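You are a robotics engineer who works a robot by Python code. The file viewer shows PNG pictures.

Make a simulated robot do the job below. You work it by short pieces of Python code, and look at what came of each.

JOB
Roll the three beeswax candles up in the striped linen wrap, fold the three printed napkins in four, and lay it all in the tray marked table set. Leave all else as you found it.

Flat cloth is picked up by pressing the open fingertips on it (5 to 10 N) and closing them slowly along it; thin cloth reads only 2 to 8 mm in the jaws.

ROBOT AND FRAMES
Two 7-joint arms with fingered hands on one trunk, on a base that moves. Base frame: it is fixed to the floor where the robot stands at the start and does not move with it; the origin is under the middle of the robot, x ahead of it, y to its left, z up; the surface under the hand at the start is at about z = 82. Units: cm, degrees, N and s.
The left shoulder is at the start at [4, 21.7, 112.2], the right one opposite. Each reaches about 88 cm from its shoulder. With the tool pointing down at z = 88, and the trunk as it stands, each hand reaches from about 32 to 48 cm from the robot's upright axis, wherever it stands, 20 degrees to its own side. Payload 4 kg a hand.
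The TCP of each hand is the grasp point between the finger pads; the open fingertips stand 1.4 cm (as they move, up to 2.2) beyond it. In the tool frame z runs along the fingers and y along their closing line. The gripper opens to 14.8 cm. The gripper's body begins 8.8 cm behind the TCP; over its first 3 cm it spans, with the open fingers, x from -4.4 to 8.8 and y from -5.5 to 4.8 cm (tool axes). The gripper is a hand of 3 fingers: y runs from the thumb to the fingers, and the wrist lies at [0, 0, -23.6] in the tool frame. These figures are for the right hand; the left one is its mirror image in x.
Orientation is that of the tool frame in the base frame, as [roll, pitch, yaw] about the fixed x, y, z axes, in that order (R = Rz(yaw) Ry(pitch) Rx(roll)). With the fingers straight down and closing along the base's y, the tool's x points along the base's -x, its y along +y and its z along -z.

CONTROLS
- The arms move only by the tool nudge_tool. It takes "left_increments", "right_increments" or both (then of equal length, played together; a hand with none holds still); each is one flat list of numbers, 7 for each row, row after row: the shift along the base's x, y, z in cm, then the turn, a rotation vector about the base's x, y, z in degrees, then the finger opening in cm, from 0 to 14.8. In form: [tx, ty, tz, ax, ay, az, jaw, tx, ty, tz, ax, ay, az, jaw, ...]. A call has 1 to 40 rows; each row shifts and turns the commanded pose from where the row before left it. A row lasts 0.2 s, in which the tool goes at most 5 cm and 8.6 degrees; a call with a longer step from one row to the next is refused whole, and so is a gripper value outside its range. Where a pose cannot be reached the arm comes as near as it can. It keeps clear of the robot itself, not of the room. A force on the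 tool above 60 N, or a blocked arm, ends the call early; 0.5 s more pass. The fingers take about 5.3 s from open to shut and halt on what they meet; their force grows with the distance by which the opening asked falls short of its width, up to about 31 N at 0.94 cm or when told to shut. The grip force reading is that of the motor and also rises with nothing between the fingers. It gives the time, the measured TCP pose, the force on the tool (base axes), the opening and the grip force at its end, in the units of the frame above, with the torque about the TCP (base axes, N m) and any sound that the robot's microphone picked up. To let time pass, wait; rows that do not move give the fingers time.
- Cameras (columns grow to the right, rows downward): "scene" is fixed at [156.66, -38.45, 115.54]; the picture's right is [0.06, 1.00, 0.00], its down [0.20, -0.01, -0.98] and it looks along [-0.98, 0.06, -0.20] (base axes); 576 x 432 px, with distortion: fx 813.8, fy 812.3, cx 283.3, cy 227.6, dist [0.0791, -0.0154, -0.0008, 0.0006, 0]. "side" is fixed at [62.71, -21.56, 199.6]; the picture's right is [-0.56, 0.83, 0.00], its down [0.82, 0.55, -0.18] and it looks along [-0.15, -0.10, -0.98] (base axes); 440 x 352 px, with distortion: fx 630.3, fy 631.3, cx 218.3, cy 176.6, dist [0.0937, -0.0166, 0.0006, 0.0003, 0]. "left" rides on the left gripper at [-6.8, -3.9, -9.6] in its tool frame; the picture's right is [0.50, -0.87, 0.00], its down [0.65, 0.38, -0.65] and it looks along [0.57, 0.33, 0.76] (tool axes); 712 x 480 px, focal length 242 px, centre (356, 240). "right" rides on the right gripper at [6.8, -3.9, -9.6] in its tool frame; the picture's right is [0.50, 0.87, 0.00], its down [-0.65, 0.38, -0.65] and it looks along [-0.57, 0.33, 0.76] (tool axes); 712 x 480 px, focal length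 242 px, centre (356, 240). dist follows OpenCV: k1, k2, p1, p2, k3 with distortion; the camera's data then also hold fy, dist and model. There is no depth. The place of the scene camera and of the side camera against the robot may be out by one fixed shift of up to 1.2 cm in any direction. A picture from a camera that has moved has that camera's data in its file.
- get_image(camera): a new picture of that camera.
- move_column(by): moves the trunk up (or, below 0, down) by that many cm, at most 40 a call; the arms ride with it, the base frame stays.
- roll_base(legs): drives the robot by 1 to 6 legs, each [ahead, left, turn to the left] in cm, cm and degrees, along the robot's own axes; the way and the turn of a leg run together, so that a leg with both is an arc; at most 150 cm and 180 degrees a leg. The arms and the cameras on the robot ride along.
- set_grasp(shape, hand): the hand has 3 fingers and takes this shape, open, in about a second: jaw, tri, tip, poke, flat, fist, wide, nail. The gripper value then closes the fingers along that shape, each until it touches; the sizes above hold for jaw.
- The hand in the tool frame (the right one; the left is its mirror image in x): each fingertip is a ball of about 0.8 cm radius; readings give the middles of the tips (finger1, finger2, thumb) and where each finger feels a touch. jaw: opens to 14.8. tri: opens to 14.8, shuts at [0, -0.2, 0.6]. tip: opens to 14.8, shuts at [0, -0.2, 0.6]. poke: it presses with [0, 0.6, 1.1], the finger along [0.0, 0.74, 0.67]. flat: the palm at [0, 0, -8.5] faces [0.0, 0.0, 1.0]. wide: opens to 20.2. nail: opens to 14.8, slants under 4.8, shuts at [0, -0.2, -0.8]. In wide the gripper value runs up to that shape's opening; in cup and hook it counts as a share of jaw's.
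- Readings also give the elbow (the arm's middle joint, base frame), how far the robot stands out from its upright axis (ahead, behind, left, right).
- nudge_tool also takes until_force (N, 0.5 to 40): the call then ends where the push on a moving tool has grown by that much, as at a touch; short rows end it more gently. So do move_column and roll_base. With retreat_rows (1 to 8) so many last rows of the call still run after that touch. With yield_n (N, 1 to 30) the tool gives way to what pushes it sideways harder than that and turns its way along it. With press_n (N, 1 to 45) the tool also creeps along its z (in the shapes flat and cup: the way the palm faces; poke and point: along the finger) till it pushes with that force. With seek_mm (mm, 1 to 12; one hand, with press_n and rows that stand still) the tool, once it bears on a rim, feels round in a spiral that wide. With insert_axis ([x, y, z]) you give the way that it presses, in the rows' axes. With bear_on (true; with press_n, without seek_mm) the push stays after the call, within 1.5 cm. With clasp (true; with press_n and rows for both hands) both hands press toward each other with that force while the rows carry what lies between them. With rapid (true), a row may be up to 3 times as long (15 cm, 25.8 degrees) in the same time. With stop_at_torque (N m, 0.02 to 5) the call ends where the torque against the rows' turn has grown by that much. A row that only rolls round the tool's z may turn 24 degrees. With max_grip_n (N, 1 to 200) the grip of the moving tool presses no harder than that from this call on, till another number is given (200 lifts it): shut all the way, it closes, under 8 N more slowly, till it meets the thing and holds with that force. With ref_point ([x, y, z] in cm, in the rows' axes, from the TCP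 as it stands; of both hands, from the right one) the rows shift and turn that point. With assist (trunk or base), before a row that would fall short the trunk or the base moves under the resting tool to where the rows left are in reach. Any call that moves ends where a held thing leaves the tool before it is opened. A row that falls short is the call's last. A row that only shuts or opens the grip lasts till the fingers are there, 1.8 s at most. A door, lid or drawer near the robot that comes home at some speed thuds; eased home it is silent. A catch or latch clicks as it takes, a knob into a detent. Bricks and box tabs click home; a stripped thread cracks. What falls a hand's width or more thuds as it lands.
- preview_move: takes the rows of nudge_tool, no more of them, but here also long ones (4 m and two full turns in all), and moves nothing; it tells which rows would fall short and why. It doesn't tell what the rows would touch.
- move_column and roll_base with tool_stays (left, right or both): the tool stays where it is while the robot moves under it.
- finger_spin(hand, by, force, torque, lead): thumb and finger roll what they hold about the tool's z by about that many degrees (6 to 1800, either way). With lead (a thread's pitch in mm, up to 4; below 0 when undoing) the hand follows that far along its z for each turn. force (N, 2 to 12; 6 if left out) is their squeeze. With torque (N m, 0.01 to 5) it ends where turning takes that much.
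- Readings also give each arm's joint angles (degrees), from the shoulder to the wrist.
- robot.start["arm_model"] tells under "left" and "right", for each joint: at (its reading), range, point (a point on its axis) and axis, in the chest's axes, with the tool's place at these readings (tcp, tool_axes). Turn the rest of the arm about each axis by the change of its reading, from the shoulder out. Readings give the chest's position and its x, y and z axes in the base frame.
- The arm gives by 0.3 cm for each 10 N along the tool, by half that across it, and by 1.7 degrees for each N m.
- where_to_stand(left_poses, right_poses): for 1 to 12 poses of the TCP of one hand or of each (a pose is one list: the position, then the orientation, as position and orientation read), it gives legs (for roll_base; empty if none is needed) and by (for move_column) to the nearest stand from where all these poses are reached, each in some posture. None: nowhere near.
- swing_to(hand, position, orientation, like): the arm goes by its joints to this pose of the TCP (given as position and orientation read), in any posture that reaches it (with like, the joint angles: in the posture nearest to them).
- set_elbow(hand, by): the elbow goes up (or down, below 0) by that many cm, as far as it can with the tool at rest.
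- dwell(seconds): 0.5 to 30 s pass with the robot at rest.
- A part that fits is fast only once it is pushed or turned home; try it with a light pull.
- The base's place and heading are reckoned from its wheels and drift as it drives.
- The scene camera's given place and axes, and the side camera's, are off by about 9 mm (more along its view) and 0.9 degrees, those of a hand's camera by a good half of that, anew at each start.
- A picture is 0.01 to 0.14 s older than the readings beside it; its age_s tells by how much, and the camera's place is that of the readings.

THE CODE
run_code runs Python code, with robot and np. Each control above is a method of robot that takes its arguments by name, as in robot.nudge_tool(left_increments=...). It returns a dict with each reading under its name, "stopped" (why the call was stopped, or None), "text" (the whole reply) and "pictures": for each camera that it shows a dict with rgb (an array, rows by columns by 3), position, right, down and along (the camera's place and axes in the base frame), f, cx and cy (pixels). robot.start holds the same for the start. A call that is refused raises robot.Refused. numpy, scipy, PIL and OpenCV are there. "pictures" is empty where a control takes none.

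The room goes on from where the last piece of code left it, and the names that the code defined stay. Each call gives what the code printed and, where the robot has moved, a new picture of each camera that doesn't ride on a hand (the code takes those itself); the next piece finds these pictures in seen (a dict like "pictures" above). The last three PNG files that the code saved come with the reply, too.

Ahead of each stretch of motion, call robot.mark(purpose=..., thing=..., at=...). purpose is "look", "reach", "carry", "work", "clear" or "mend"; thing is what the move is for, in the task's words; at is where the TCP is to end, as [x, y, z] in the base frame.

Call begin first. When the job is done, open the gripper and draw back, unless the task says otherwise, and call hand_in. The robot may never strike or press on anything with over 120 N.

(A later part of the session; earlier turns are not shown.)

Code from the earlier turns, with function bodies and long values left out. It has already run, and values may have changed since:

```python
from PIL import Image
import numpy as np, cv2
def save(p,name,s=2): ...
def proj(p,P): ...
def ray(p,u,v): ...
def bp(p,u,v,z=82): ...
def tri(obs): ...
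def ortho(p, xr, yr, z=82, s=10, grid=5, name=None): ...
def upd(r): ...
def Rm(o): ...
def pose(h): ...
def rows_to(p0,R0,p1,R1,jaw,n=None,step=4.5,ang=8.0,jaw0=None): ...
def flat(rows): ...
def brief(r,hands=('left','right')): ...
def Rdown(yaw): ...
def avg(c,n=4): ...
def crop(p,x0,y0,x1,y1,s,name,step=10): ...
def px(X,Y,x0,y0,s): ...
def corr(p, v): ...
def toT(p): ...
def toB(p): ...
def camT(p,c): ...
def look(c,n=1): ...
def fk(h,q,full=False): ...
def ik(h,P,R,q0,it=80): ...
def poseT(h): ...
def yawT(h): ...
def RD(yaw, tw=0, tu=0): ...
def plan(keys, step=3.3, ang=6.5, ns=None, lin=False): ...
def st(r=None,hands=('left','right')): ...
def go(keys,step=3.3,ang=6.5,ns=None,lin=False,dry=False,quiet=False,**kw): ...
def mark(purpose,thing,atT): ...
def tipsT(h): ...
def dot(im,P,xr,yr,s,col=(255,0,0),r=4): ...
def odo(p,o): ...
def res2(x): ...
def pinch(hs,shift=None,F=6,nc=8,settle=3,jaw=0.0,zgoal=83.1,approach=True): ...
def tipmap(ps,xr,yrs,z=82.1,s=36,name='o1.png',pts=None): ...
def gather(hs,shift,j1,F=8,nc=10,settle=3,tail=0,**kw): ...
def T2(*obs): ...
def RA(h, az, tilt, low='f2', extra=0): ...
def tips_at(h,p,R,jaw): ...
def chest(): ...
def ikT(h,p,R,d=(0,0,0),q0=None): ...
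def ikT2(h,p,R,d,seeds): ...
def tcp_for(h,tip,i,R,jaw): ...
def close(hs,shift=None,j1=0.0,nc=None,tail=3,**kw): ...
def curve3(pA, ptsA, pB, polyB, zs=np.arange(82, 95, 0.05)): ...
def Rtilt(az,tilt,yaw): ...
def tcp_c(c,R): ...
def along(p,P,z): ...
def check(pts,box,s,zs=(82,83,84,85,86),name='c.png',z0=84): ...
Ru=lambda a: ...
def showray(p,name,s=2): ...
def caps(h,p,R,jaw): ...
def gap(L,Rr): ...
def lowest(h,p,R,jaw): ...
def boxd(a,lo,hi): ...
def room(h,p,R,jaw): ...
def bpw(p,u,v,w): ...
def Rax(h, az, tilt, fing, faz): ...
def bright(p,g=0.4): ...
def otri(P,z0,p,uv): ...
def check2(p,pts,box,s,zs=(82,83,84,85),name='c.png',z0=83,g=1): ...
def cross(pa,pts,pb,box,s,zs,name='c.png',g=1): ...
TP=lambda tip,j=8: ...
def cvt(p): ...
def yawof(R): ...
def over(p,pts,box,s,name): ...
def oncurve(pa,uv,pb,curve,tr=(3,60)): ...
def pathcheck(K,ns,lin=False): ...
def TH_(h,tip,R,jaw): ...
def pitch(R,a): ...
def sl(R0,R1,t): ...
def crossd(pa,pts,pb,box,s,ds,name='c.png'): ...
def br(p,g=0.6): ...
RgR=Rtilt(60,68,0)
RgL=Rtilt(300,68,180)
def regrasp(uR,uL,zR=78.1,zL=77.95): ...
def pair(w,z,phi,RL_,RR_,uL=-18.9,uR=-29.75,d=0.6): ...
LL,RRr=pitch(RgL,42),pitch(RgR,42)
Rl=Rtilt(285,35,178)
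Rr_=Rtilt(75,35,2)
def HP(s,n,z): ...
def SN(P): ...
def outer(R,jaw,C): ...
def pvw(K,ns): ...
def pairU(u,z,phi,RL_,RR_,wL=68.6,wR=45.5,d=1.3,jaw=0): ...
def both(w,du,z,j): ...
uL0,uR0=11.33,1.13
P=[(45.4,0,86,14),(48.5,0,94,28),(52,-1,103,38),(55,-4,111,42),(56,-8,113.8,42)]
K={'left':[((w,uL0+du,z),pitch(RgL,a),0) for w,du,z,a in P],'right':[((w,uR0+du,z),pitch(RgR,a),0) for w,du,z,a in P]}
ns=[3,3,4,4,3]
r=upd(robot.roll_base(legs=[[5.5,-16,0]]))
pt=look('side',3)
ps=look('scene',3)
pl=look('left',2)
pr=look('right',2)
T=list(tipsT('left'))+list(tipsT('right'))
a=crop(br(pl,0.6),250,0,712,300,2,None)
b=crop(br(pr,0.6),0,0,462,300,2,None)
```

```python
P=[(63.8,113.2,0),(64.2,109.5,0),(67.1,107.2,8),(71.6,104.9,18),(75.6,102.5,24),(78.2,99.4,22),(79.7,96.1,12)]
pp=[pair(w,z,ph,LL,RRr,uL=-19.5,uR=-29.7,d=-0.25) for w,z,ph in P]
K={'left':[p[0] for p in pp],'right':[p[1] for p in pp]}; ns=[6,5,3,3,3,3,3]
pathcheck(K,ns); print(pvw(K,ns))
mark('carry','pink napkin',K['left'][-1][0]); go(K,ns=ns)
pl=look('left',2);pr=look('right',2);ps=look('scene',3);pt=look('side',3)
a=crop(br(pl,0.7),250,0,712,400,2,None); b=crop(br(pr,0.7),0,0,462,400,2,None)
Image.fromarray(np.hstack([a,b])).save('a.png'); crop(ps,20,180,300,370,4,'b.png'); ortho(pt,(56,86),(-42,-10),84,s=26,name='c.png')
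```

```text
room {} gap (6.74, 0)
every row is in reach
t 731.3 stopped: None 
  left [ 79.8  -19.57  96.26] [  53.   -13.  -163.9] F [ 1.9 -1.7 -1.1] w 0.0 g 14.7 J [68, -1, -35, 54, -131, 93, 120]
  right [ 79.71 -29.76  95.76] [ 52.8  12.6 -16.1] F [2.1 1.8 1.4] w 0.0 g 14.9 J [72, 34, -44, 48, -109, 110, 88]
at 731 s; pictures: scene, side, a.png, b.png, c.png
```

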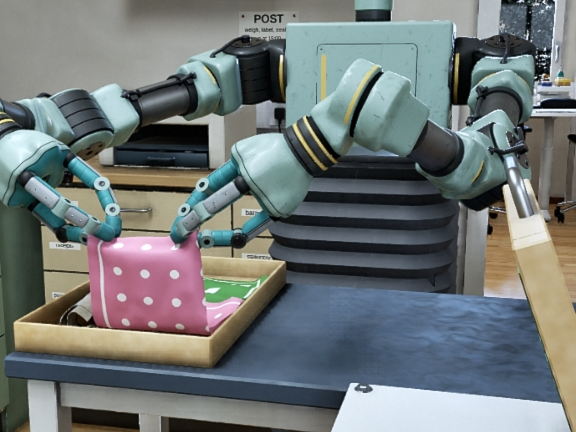

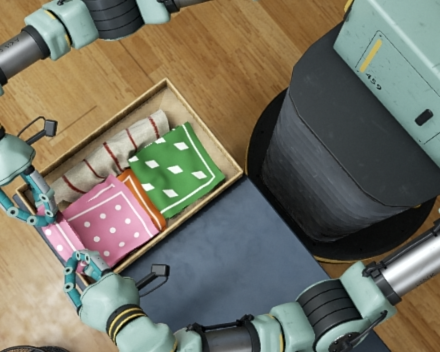

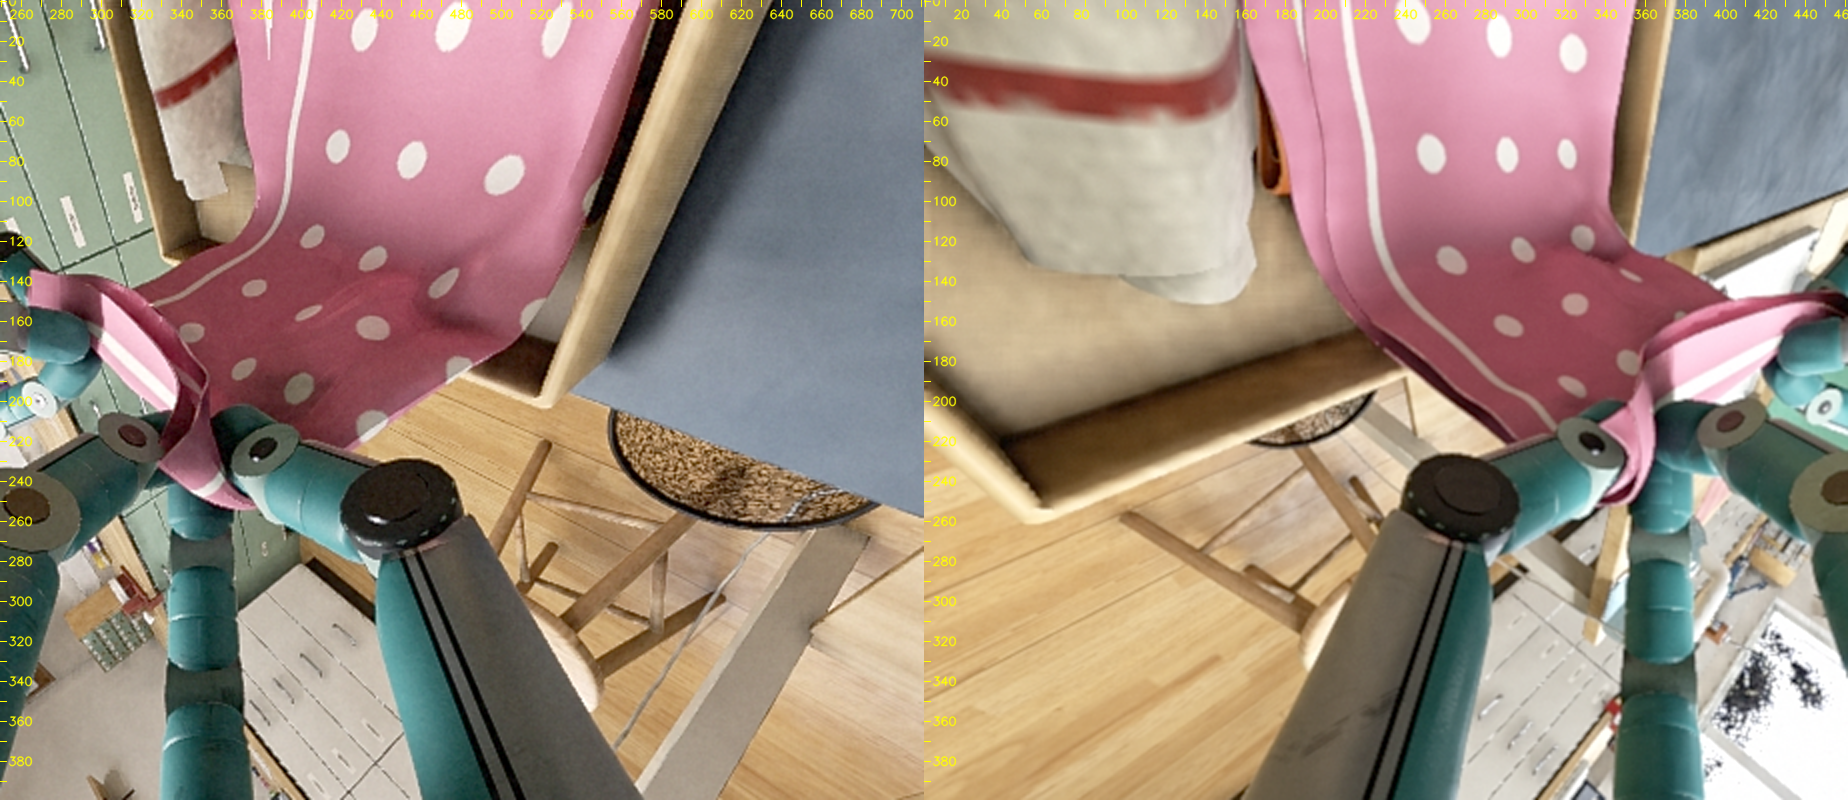

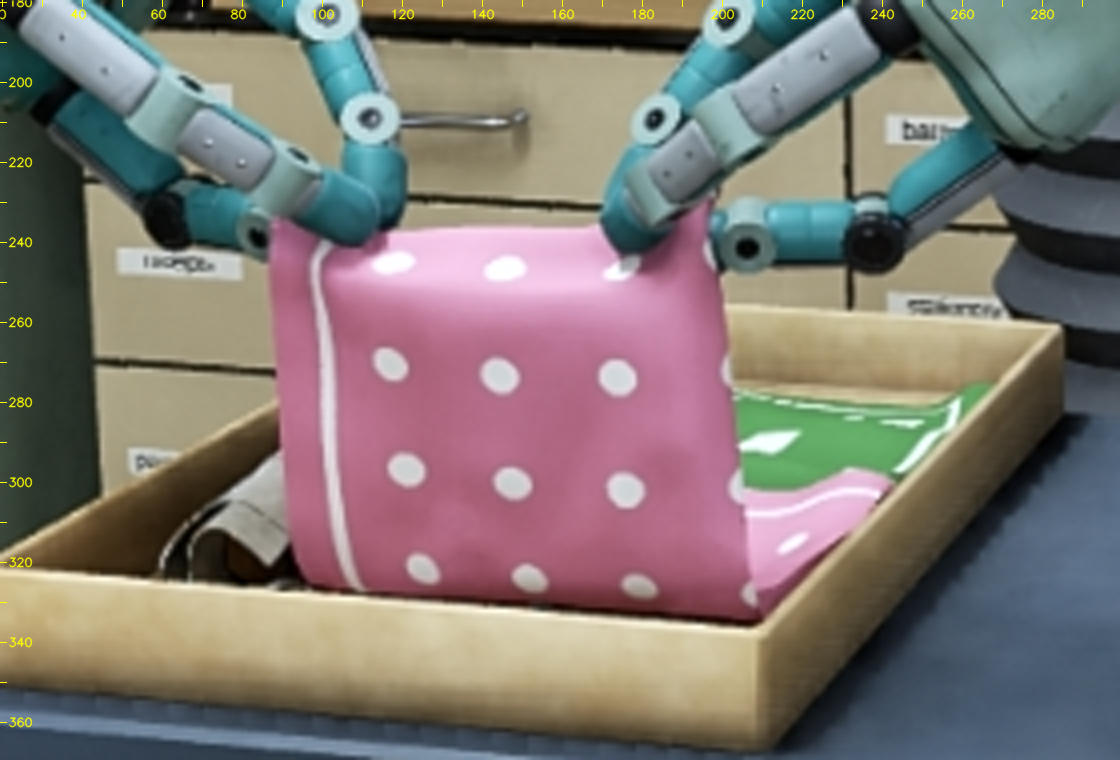

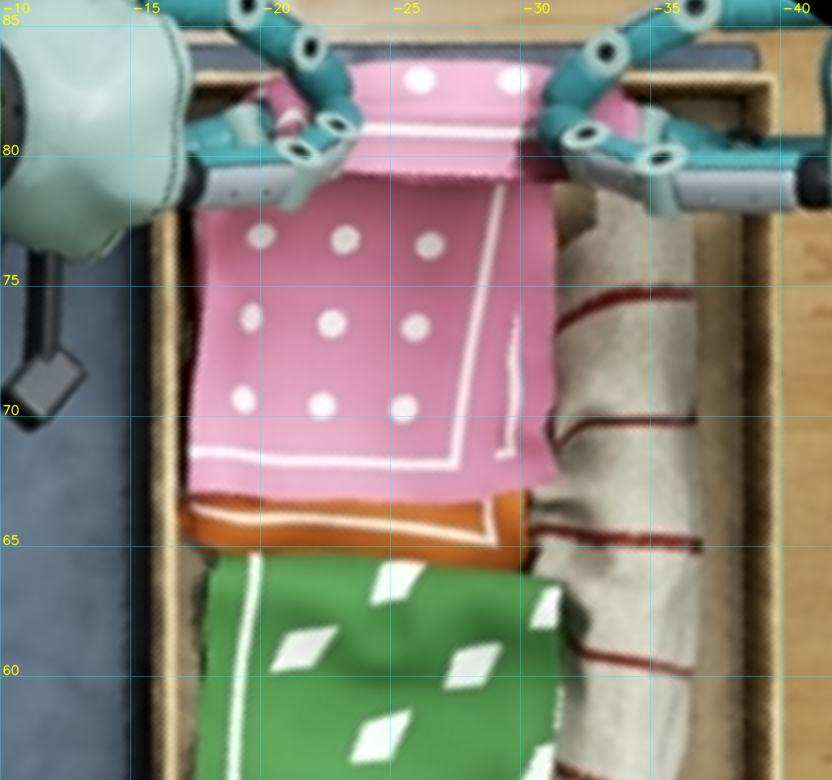

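```python
P=[(77.2,95,.25),(74.2,92.8,.5),(71.4,90.3,.8),(69.5,88.3,1)]
K={'left':[((w,-19.5,z),sl(LL,Rl,t),0) for w,z,t in P],'right':[((w+0.1,-29.55,z+0.1),sl(RRr,Rr_,t),0) for w,z,t in P]}
m,g=pathcheck(K,[3,3,3,3]); assert m>0.3
mark('work','pink napkin',K['left'][-1][0]); go(K,ns=[3,3,3,3])
pl=look('left',2);pr=look('right',2);ps=look('scene',3);pt=look('side',3)
a=crop(br(pl,0.7),250,50,712,450,2,None); b=crop(br(pr,0.7),0,50,462,450,2,None)
Image.fromarray(np.hstack([a,b])).save('a.png'); crop(ps,20,180,300,370,4,'b.png'); ortho(pt,(56,86),(-42,-10),85,s=26,name='c.png')
```

```text
room {('right', 'roll'): (0.44, 11), ('left', 'trayL'): (1.24, 11), ('left', 'nap'): (2.22, 11), ('right', 'nap'): (2.32, 11)} gap (6.64, 1)
t 734.3 stopped: None 
  left [ 69.41 -19.6   88.28] [  33.8    9.8 -179. ] F [ 1.3 -6.  -0.1] w 0.0 g 15.4 J [63, 7, -56, 87, -146, 97, 124]
  right [ 69.52 -29.4   88.39] [34.1 -9.7 -1. ] F [2.  6.  0.5] w 0.0 g 14.5 J [56, 47, -43, 94, -121, 99, 94]
at 736 s; pictures: scene, side, a.png, b.png, c.png
```

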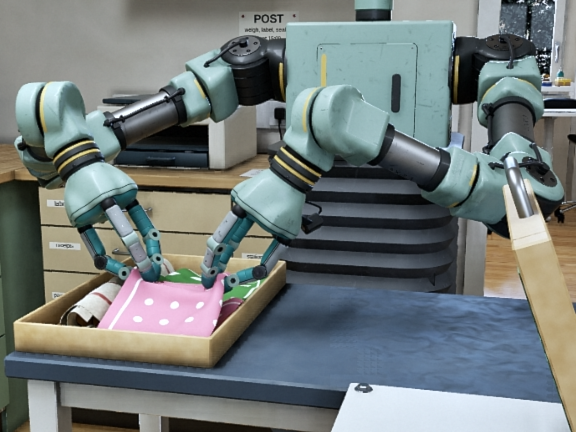

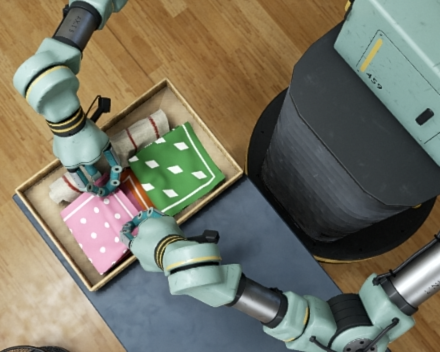

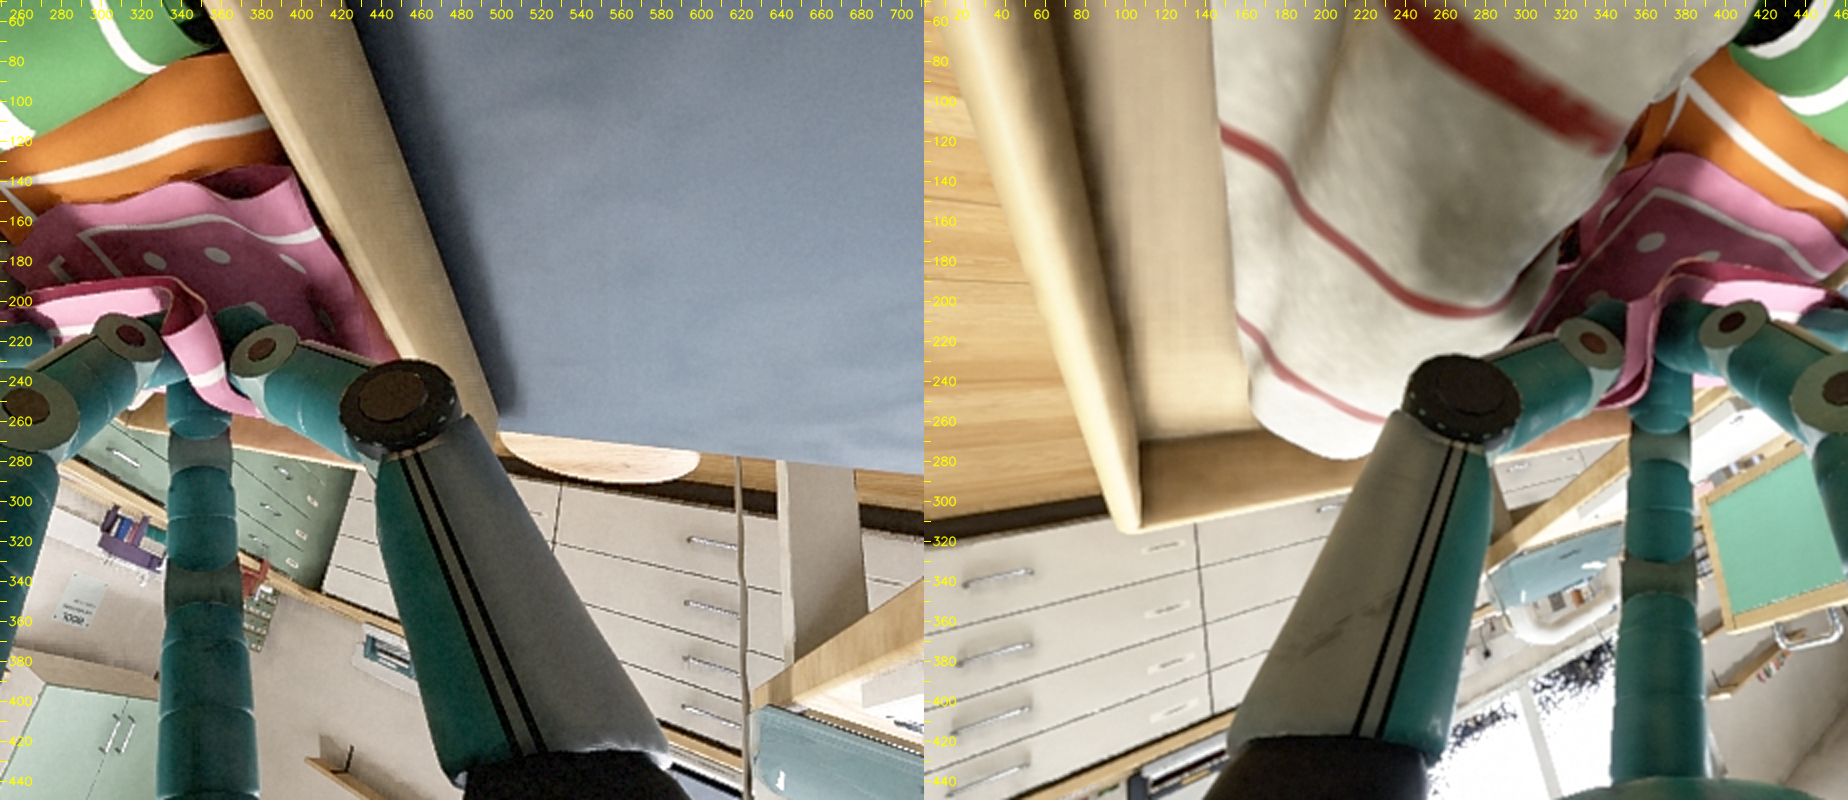

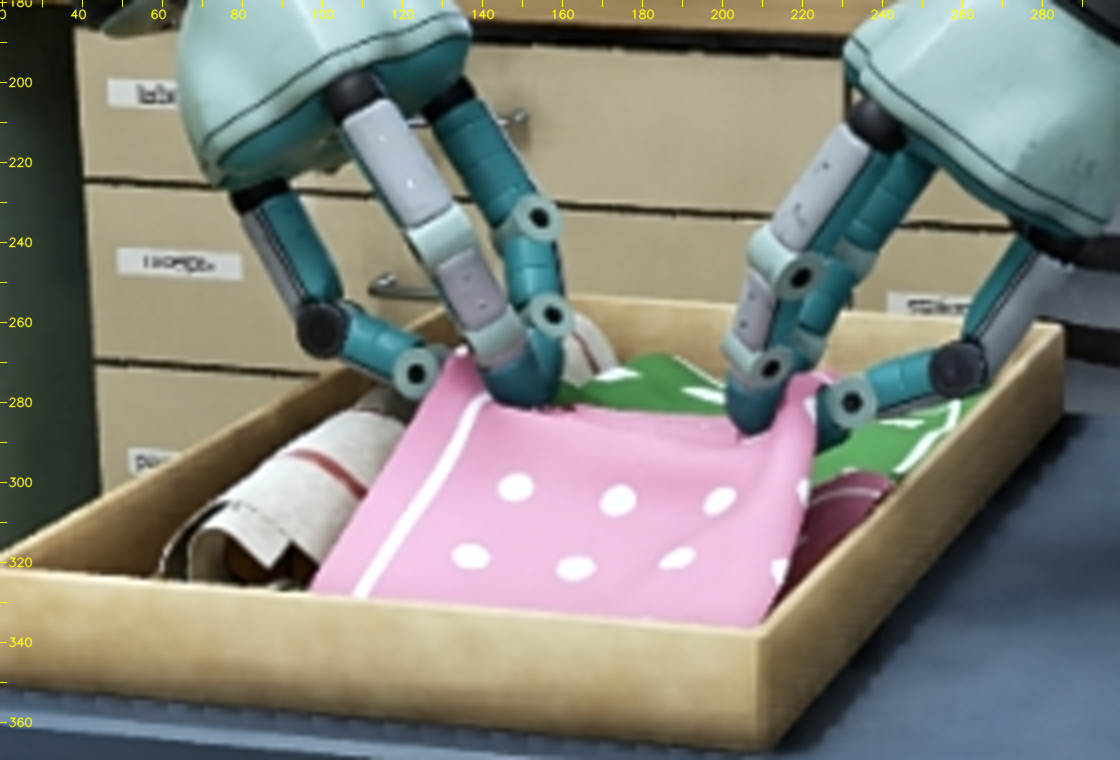

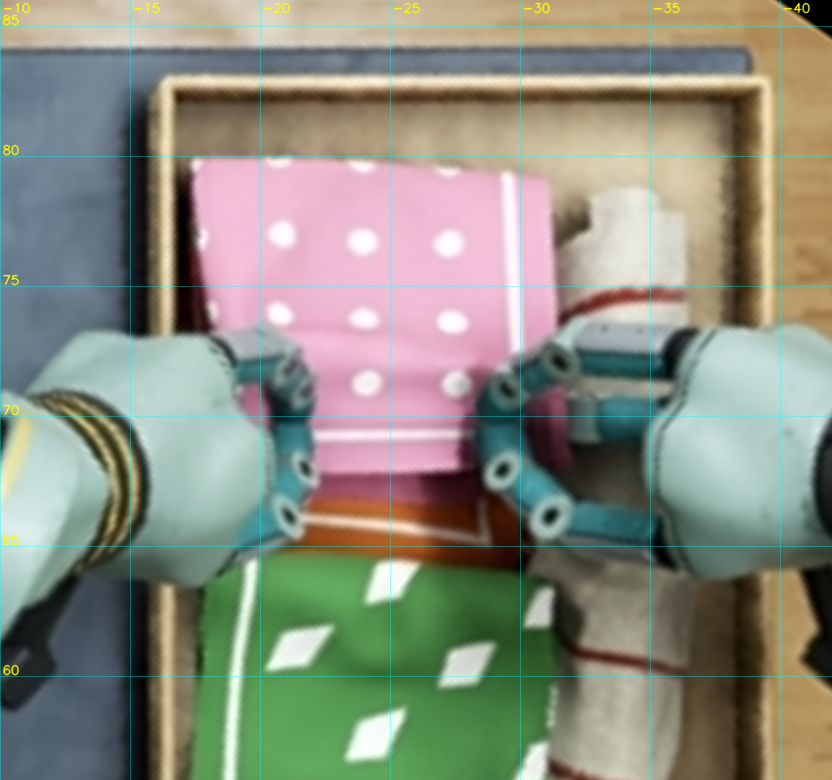

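```python
pL,_=poseT('left'); pR,_=poseT('right')
K={'left':[(pL+[-0.2,0.2,0.3],Rl,2.3),(pL+[-0.4,3.6,1.6],Rl,2.8),(pL+[-3,9,7],Rl,4),((52,6,103),Rtilt(300,35,178),5)],
   'right':[(pR+[-0.2,-0.2,0.6],Rr_,2.3),(pR+[-0.4,-3.6,2.2],Rr_,2.8),(pR+[-3,-7,8],Rr_,4),((46,-40,104),Rtilt(55,35,2),5)]}
ns=[5,3,3,8]
m,g=pathcheck(K,ns); print(pvw(K,ns)); assert m>0.1
mark('clear','pink napkin',K['left'][-1][0]); go(K,ns=ns); upd(robot.dwell(seconds=2))
ps=look('scene',4);pt=look('side',4); pl=look('left',3); pr=look('right',3)
crop(ps,0,220,320,380,4.5,'b.png'); ortho(pt,(44,86),(-42,-10),84,s=24,name='c.png'); save(br(pr,0.9),'a.png',2)
```

```text
room {('left', 'trayL'): (0.8, 0), ('left', 'nap'): (1.58, 0), ('right', 'roll'): (-0.11, 0), ('right', 'nap'): (1.7, 0)} gap (5.77, 0)
every row is in reach
Traceback (most recent call last):
  File "code274", line 5, in <module>
    m,g=pathcheck(K,ns); print(pvw(K,ns)); assert m>0.1
                                                  ^^^^^
AssertionError
at 736 s; pictures: scene, side
```

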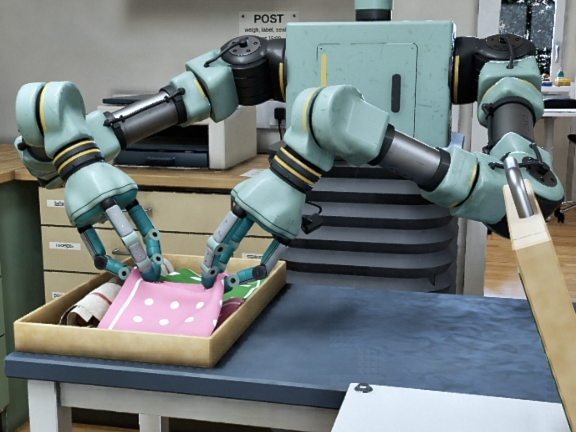

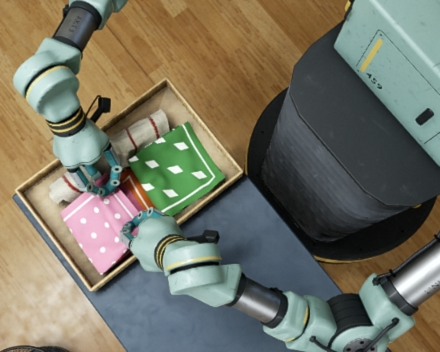

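```python
K={'left':[(pL+[-0.1,0.1,0.15],Rl,1.3),(pL+[-0.2,0.3,0.4],Rl,2.3),(pL+[-0.4,3.6,1.6],Rl,2.8),(pL+[-3,9,7],Rl,4),((52,6,103),Rtilt(300,35,178),5)],
   'right':[(pR+[-0.1,-0.1,0.45],Rr_,1.3),(pR+[-0.2,-0.3,0.8],Rr_,2.3),(pR+[-0.4,-3.6,2.3],Rr_,2.8),(pR+[-3,-7,8],Rr_,4),((46,-40,104),Rtilt(55,35,2),5)]}
ns=[2,3,3,3,8]
m,g=pathcheck(K,ns); print(pvw(K,ns)); assert m>0.1
mark('clear','pink napkin',K['left'][-1][0]); go(K,ns=ns); upd(robot.dwell(seconds=2))
ps=look('scene',4);pt=look('side',4); pl=look('left',3); pr=look('right',3)
crop(ps,0,220,320,380,4.5,'b.png'); ortho(pt,(44,86),(-42,-10),84,s=24,name='c.png'); save(br(pr,0.9),'a.png',2)
```

```text
room {('left', 'trayL'): (0.94, 2), ('left', 'nap'): (1.79, 2), ('right', 'roll'): (0.42, 0), ('right', 'nap'): (2.2, 0)} gap (6.07, 2)
every row is in reach
t 740.2 stopped: None 
  left [ 52.08   6.09 103.03] [  30.7   17.8 -177.2] F [ 0.8 -1.6 -0.8] w 4.94 g 0.1 J [67, 48, -33, 141, -125, 118, 135]
  right [ 46.07 -40.19 104.01] [ 29.1 -19.9  -3.4] F [2.4 1.2 0.8] w 5.08 g 0.0 J [49, 106, -32, 136, -78, 73, 101]
at 742 s; pictures: scene, side, b.png, c.png, a.png
```

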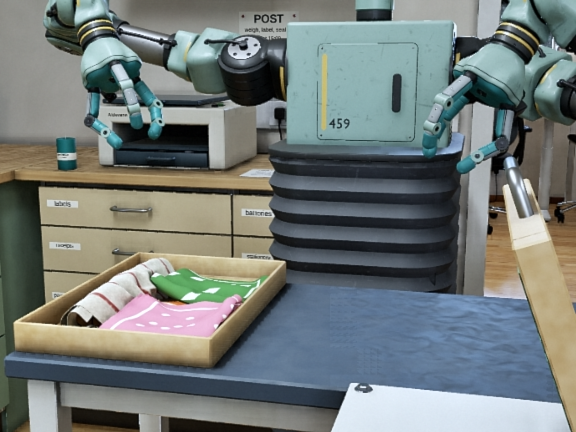

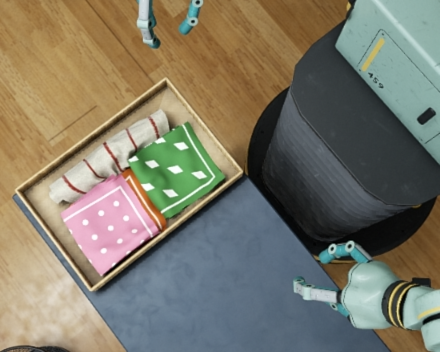

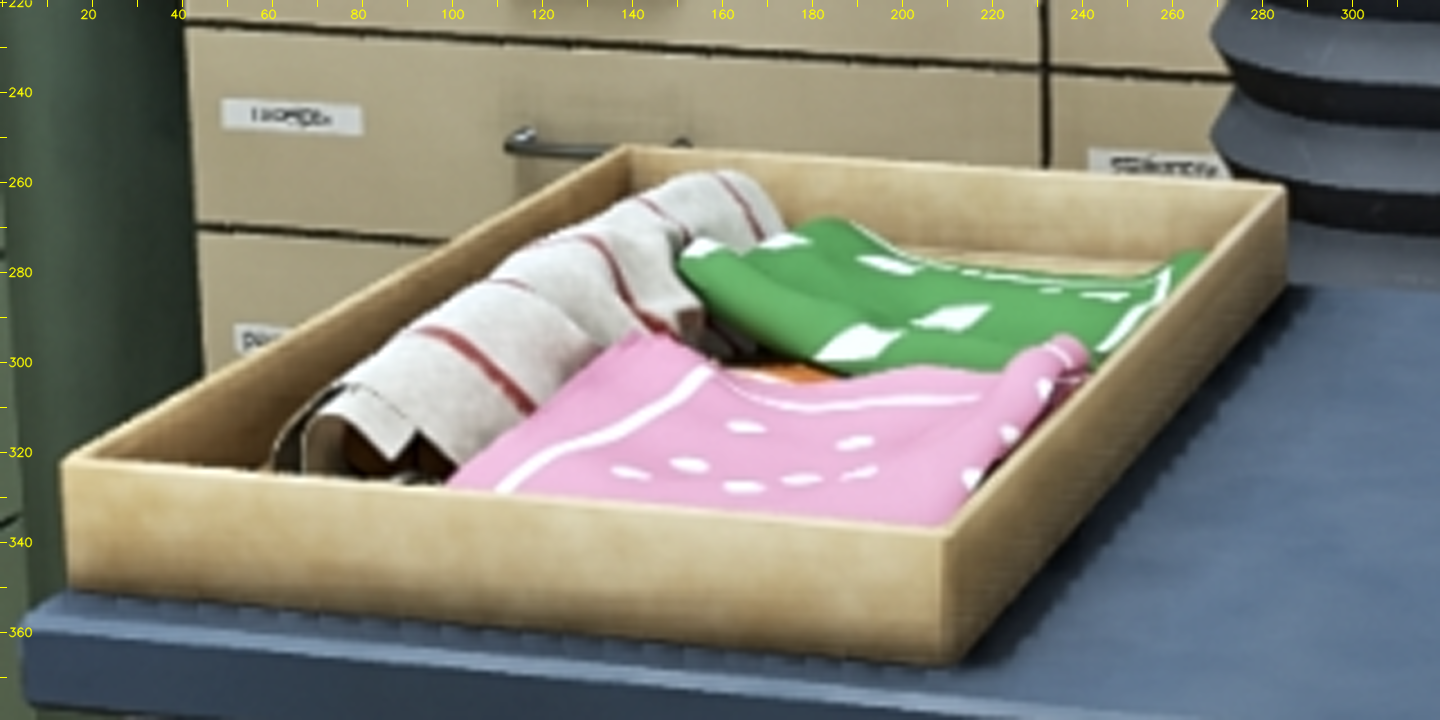

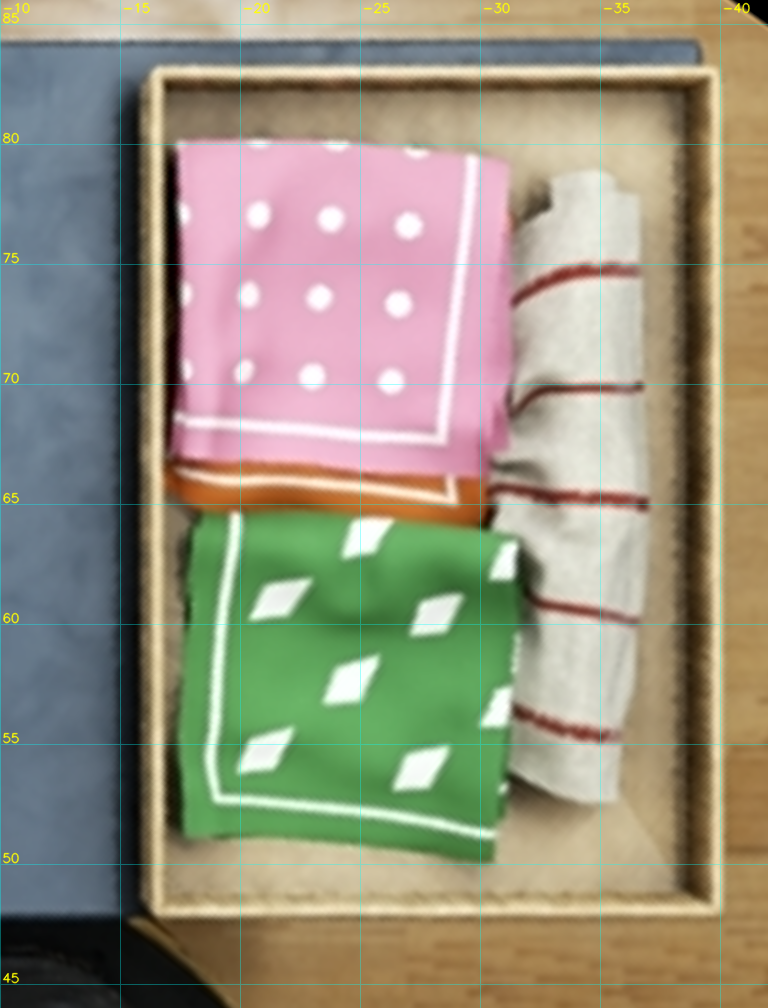

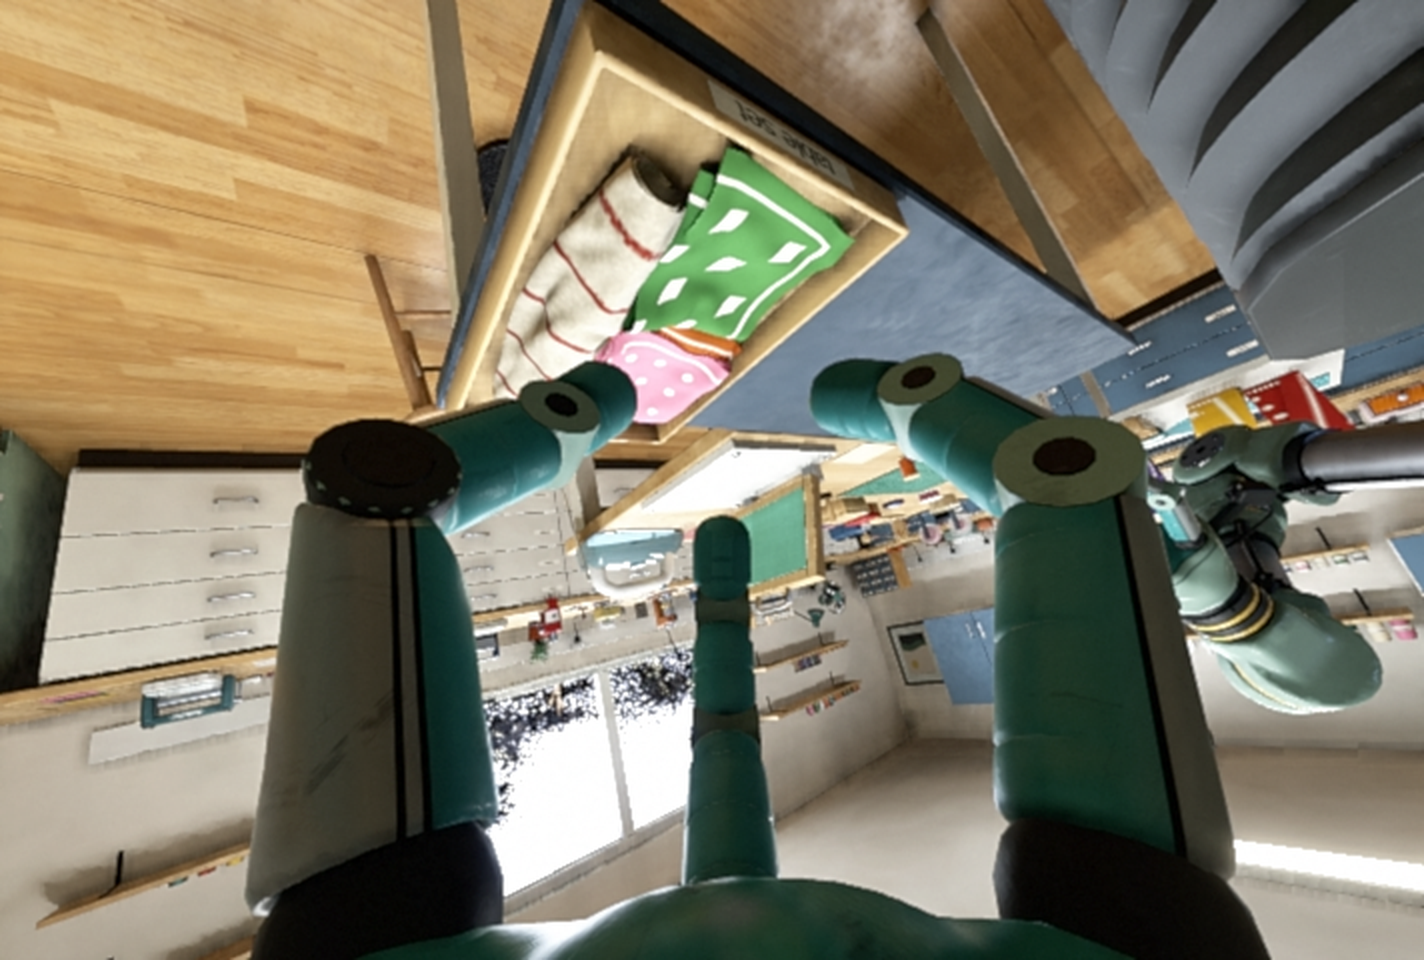

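```python
s0=robot.start['pictures']
a=np.hstack([s0['scene']['rgb'],ps['rgb']]); b=np.hstack([s0['side']['rgb'],pt['rgb']])
save(a,'a.png',1.5); save(b,'b.png',1.8); crop(br(ps,0.6),50,285,130,335,14,'c.png')
```

```text
at 742 s; pictures: a.png, b.png, c.png
```

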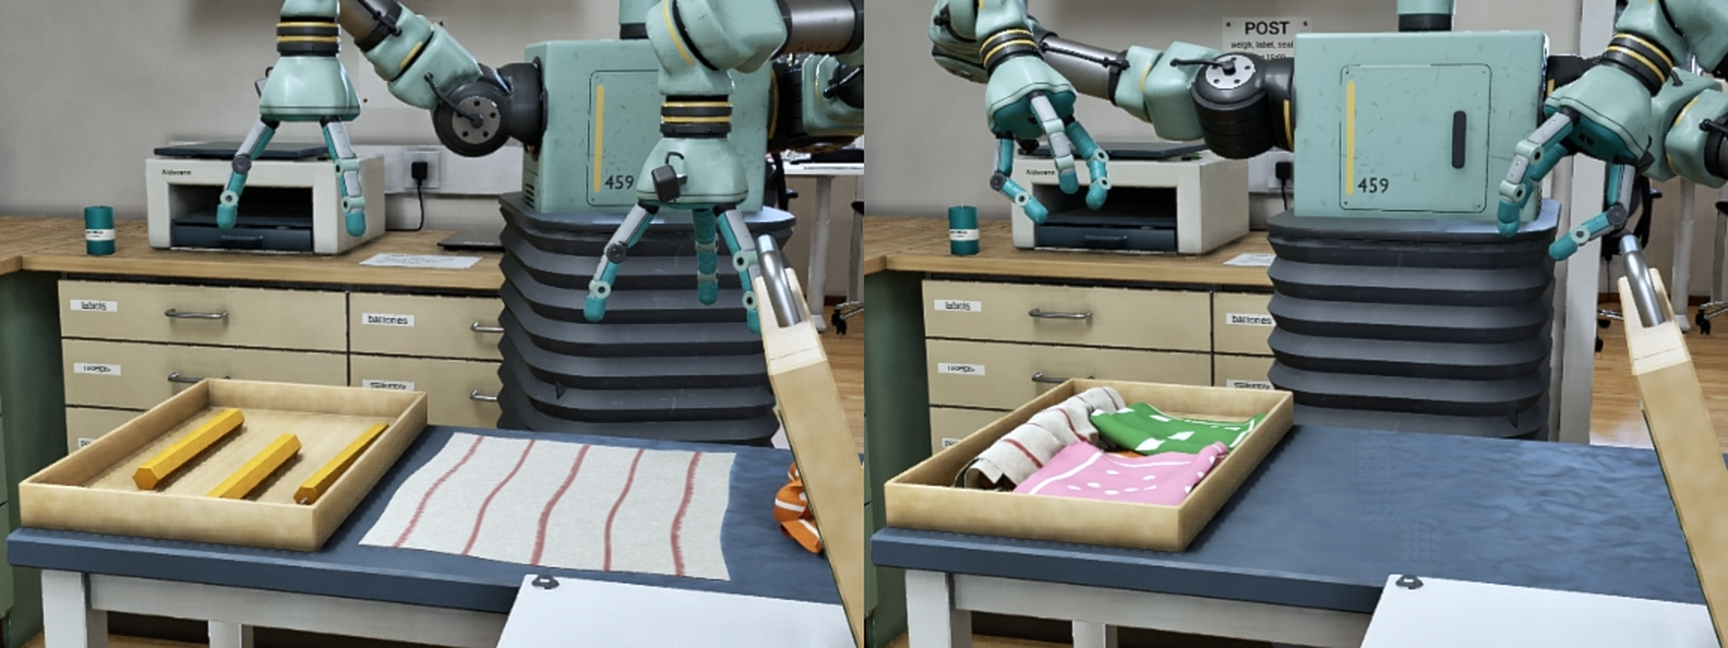

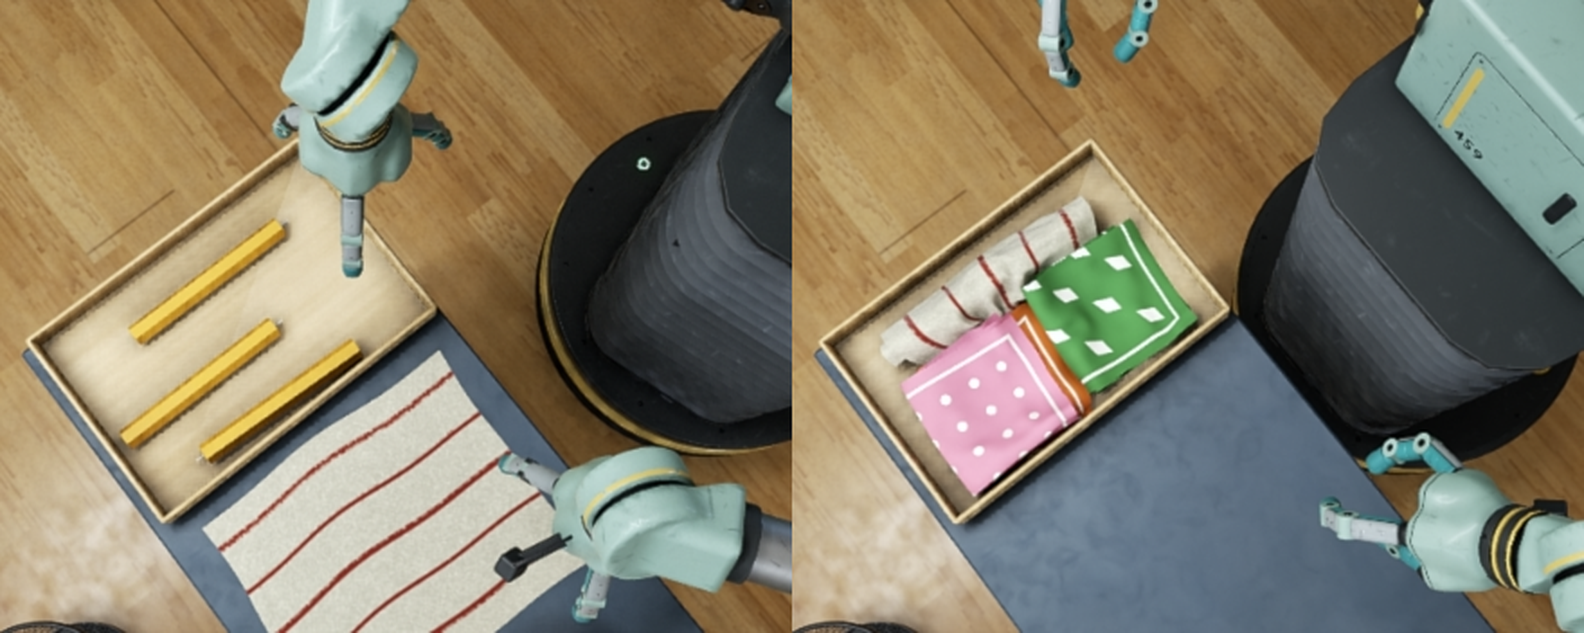

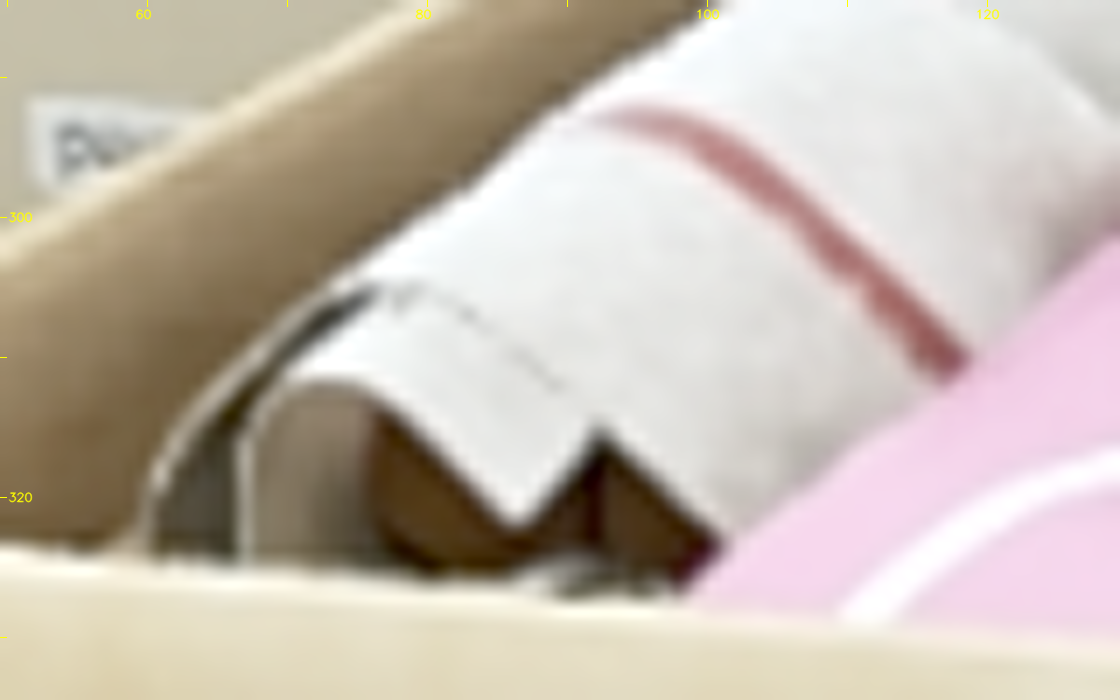

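Request:
hand_in()

```text
Handed in.
```

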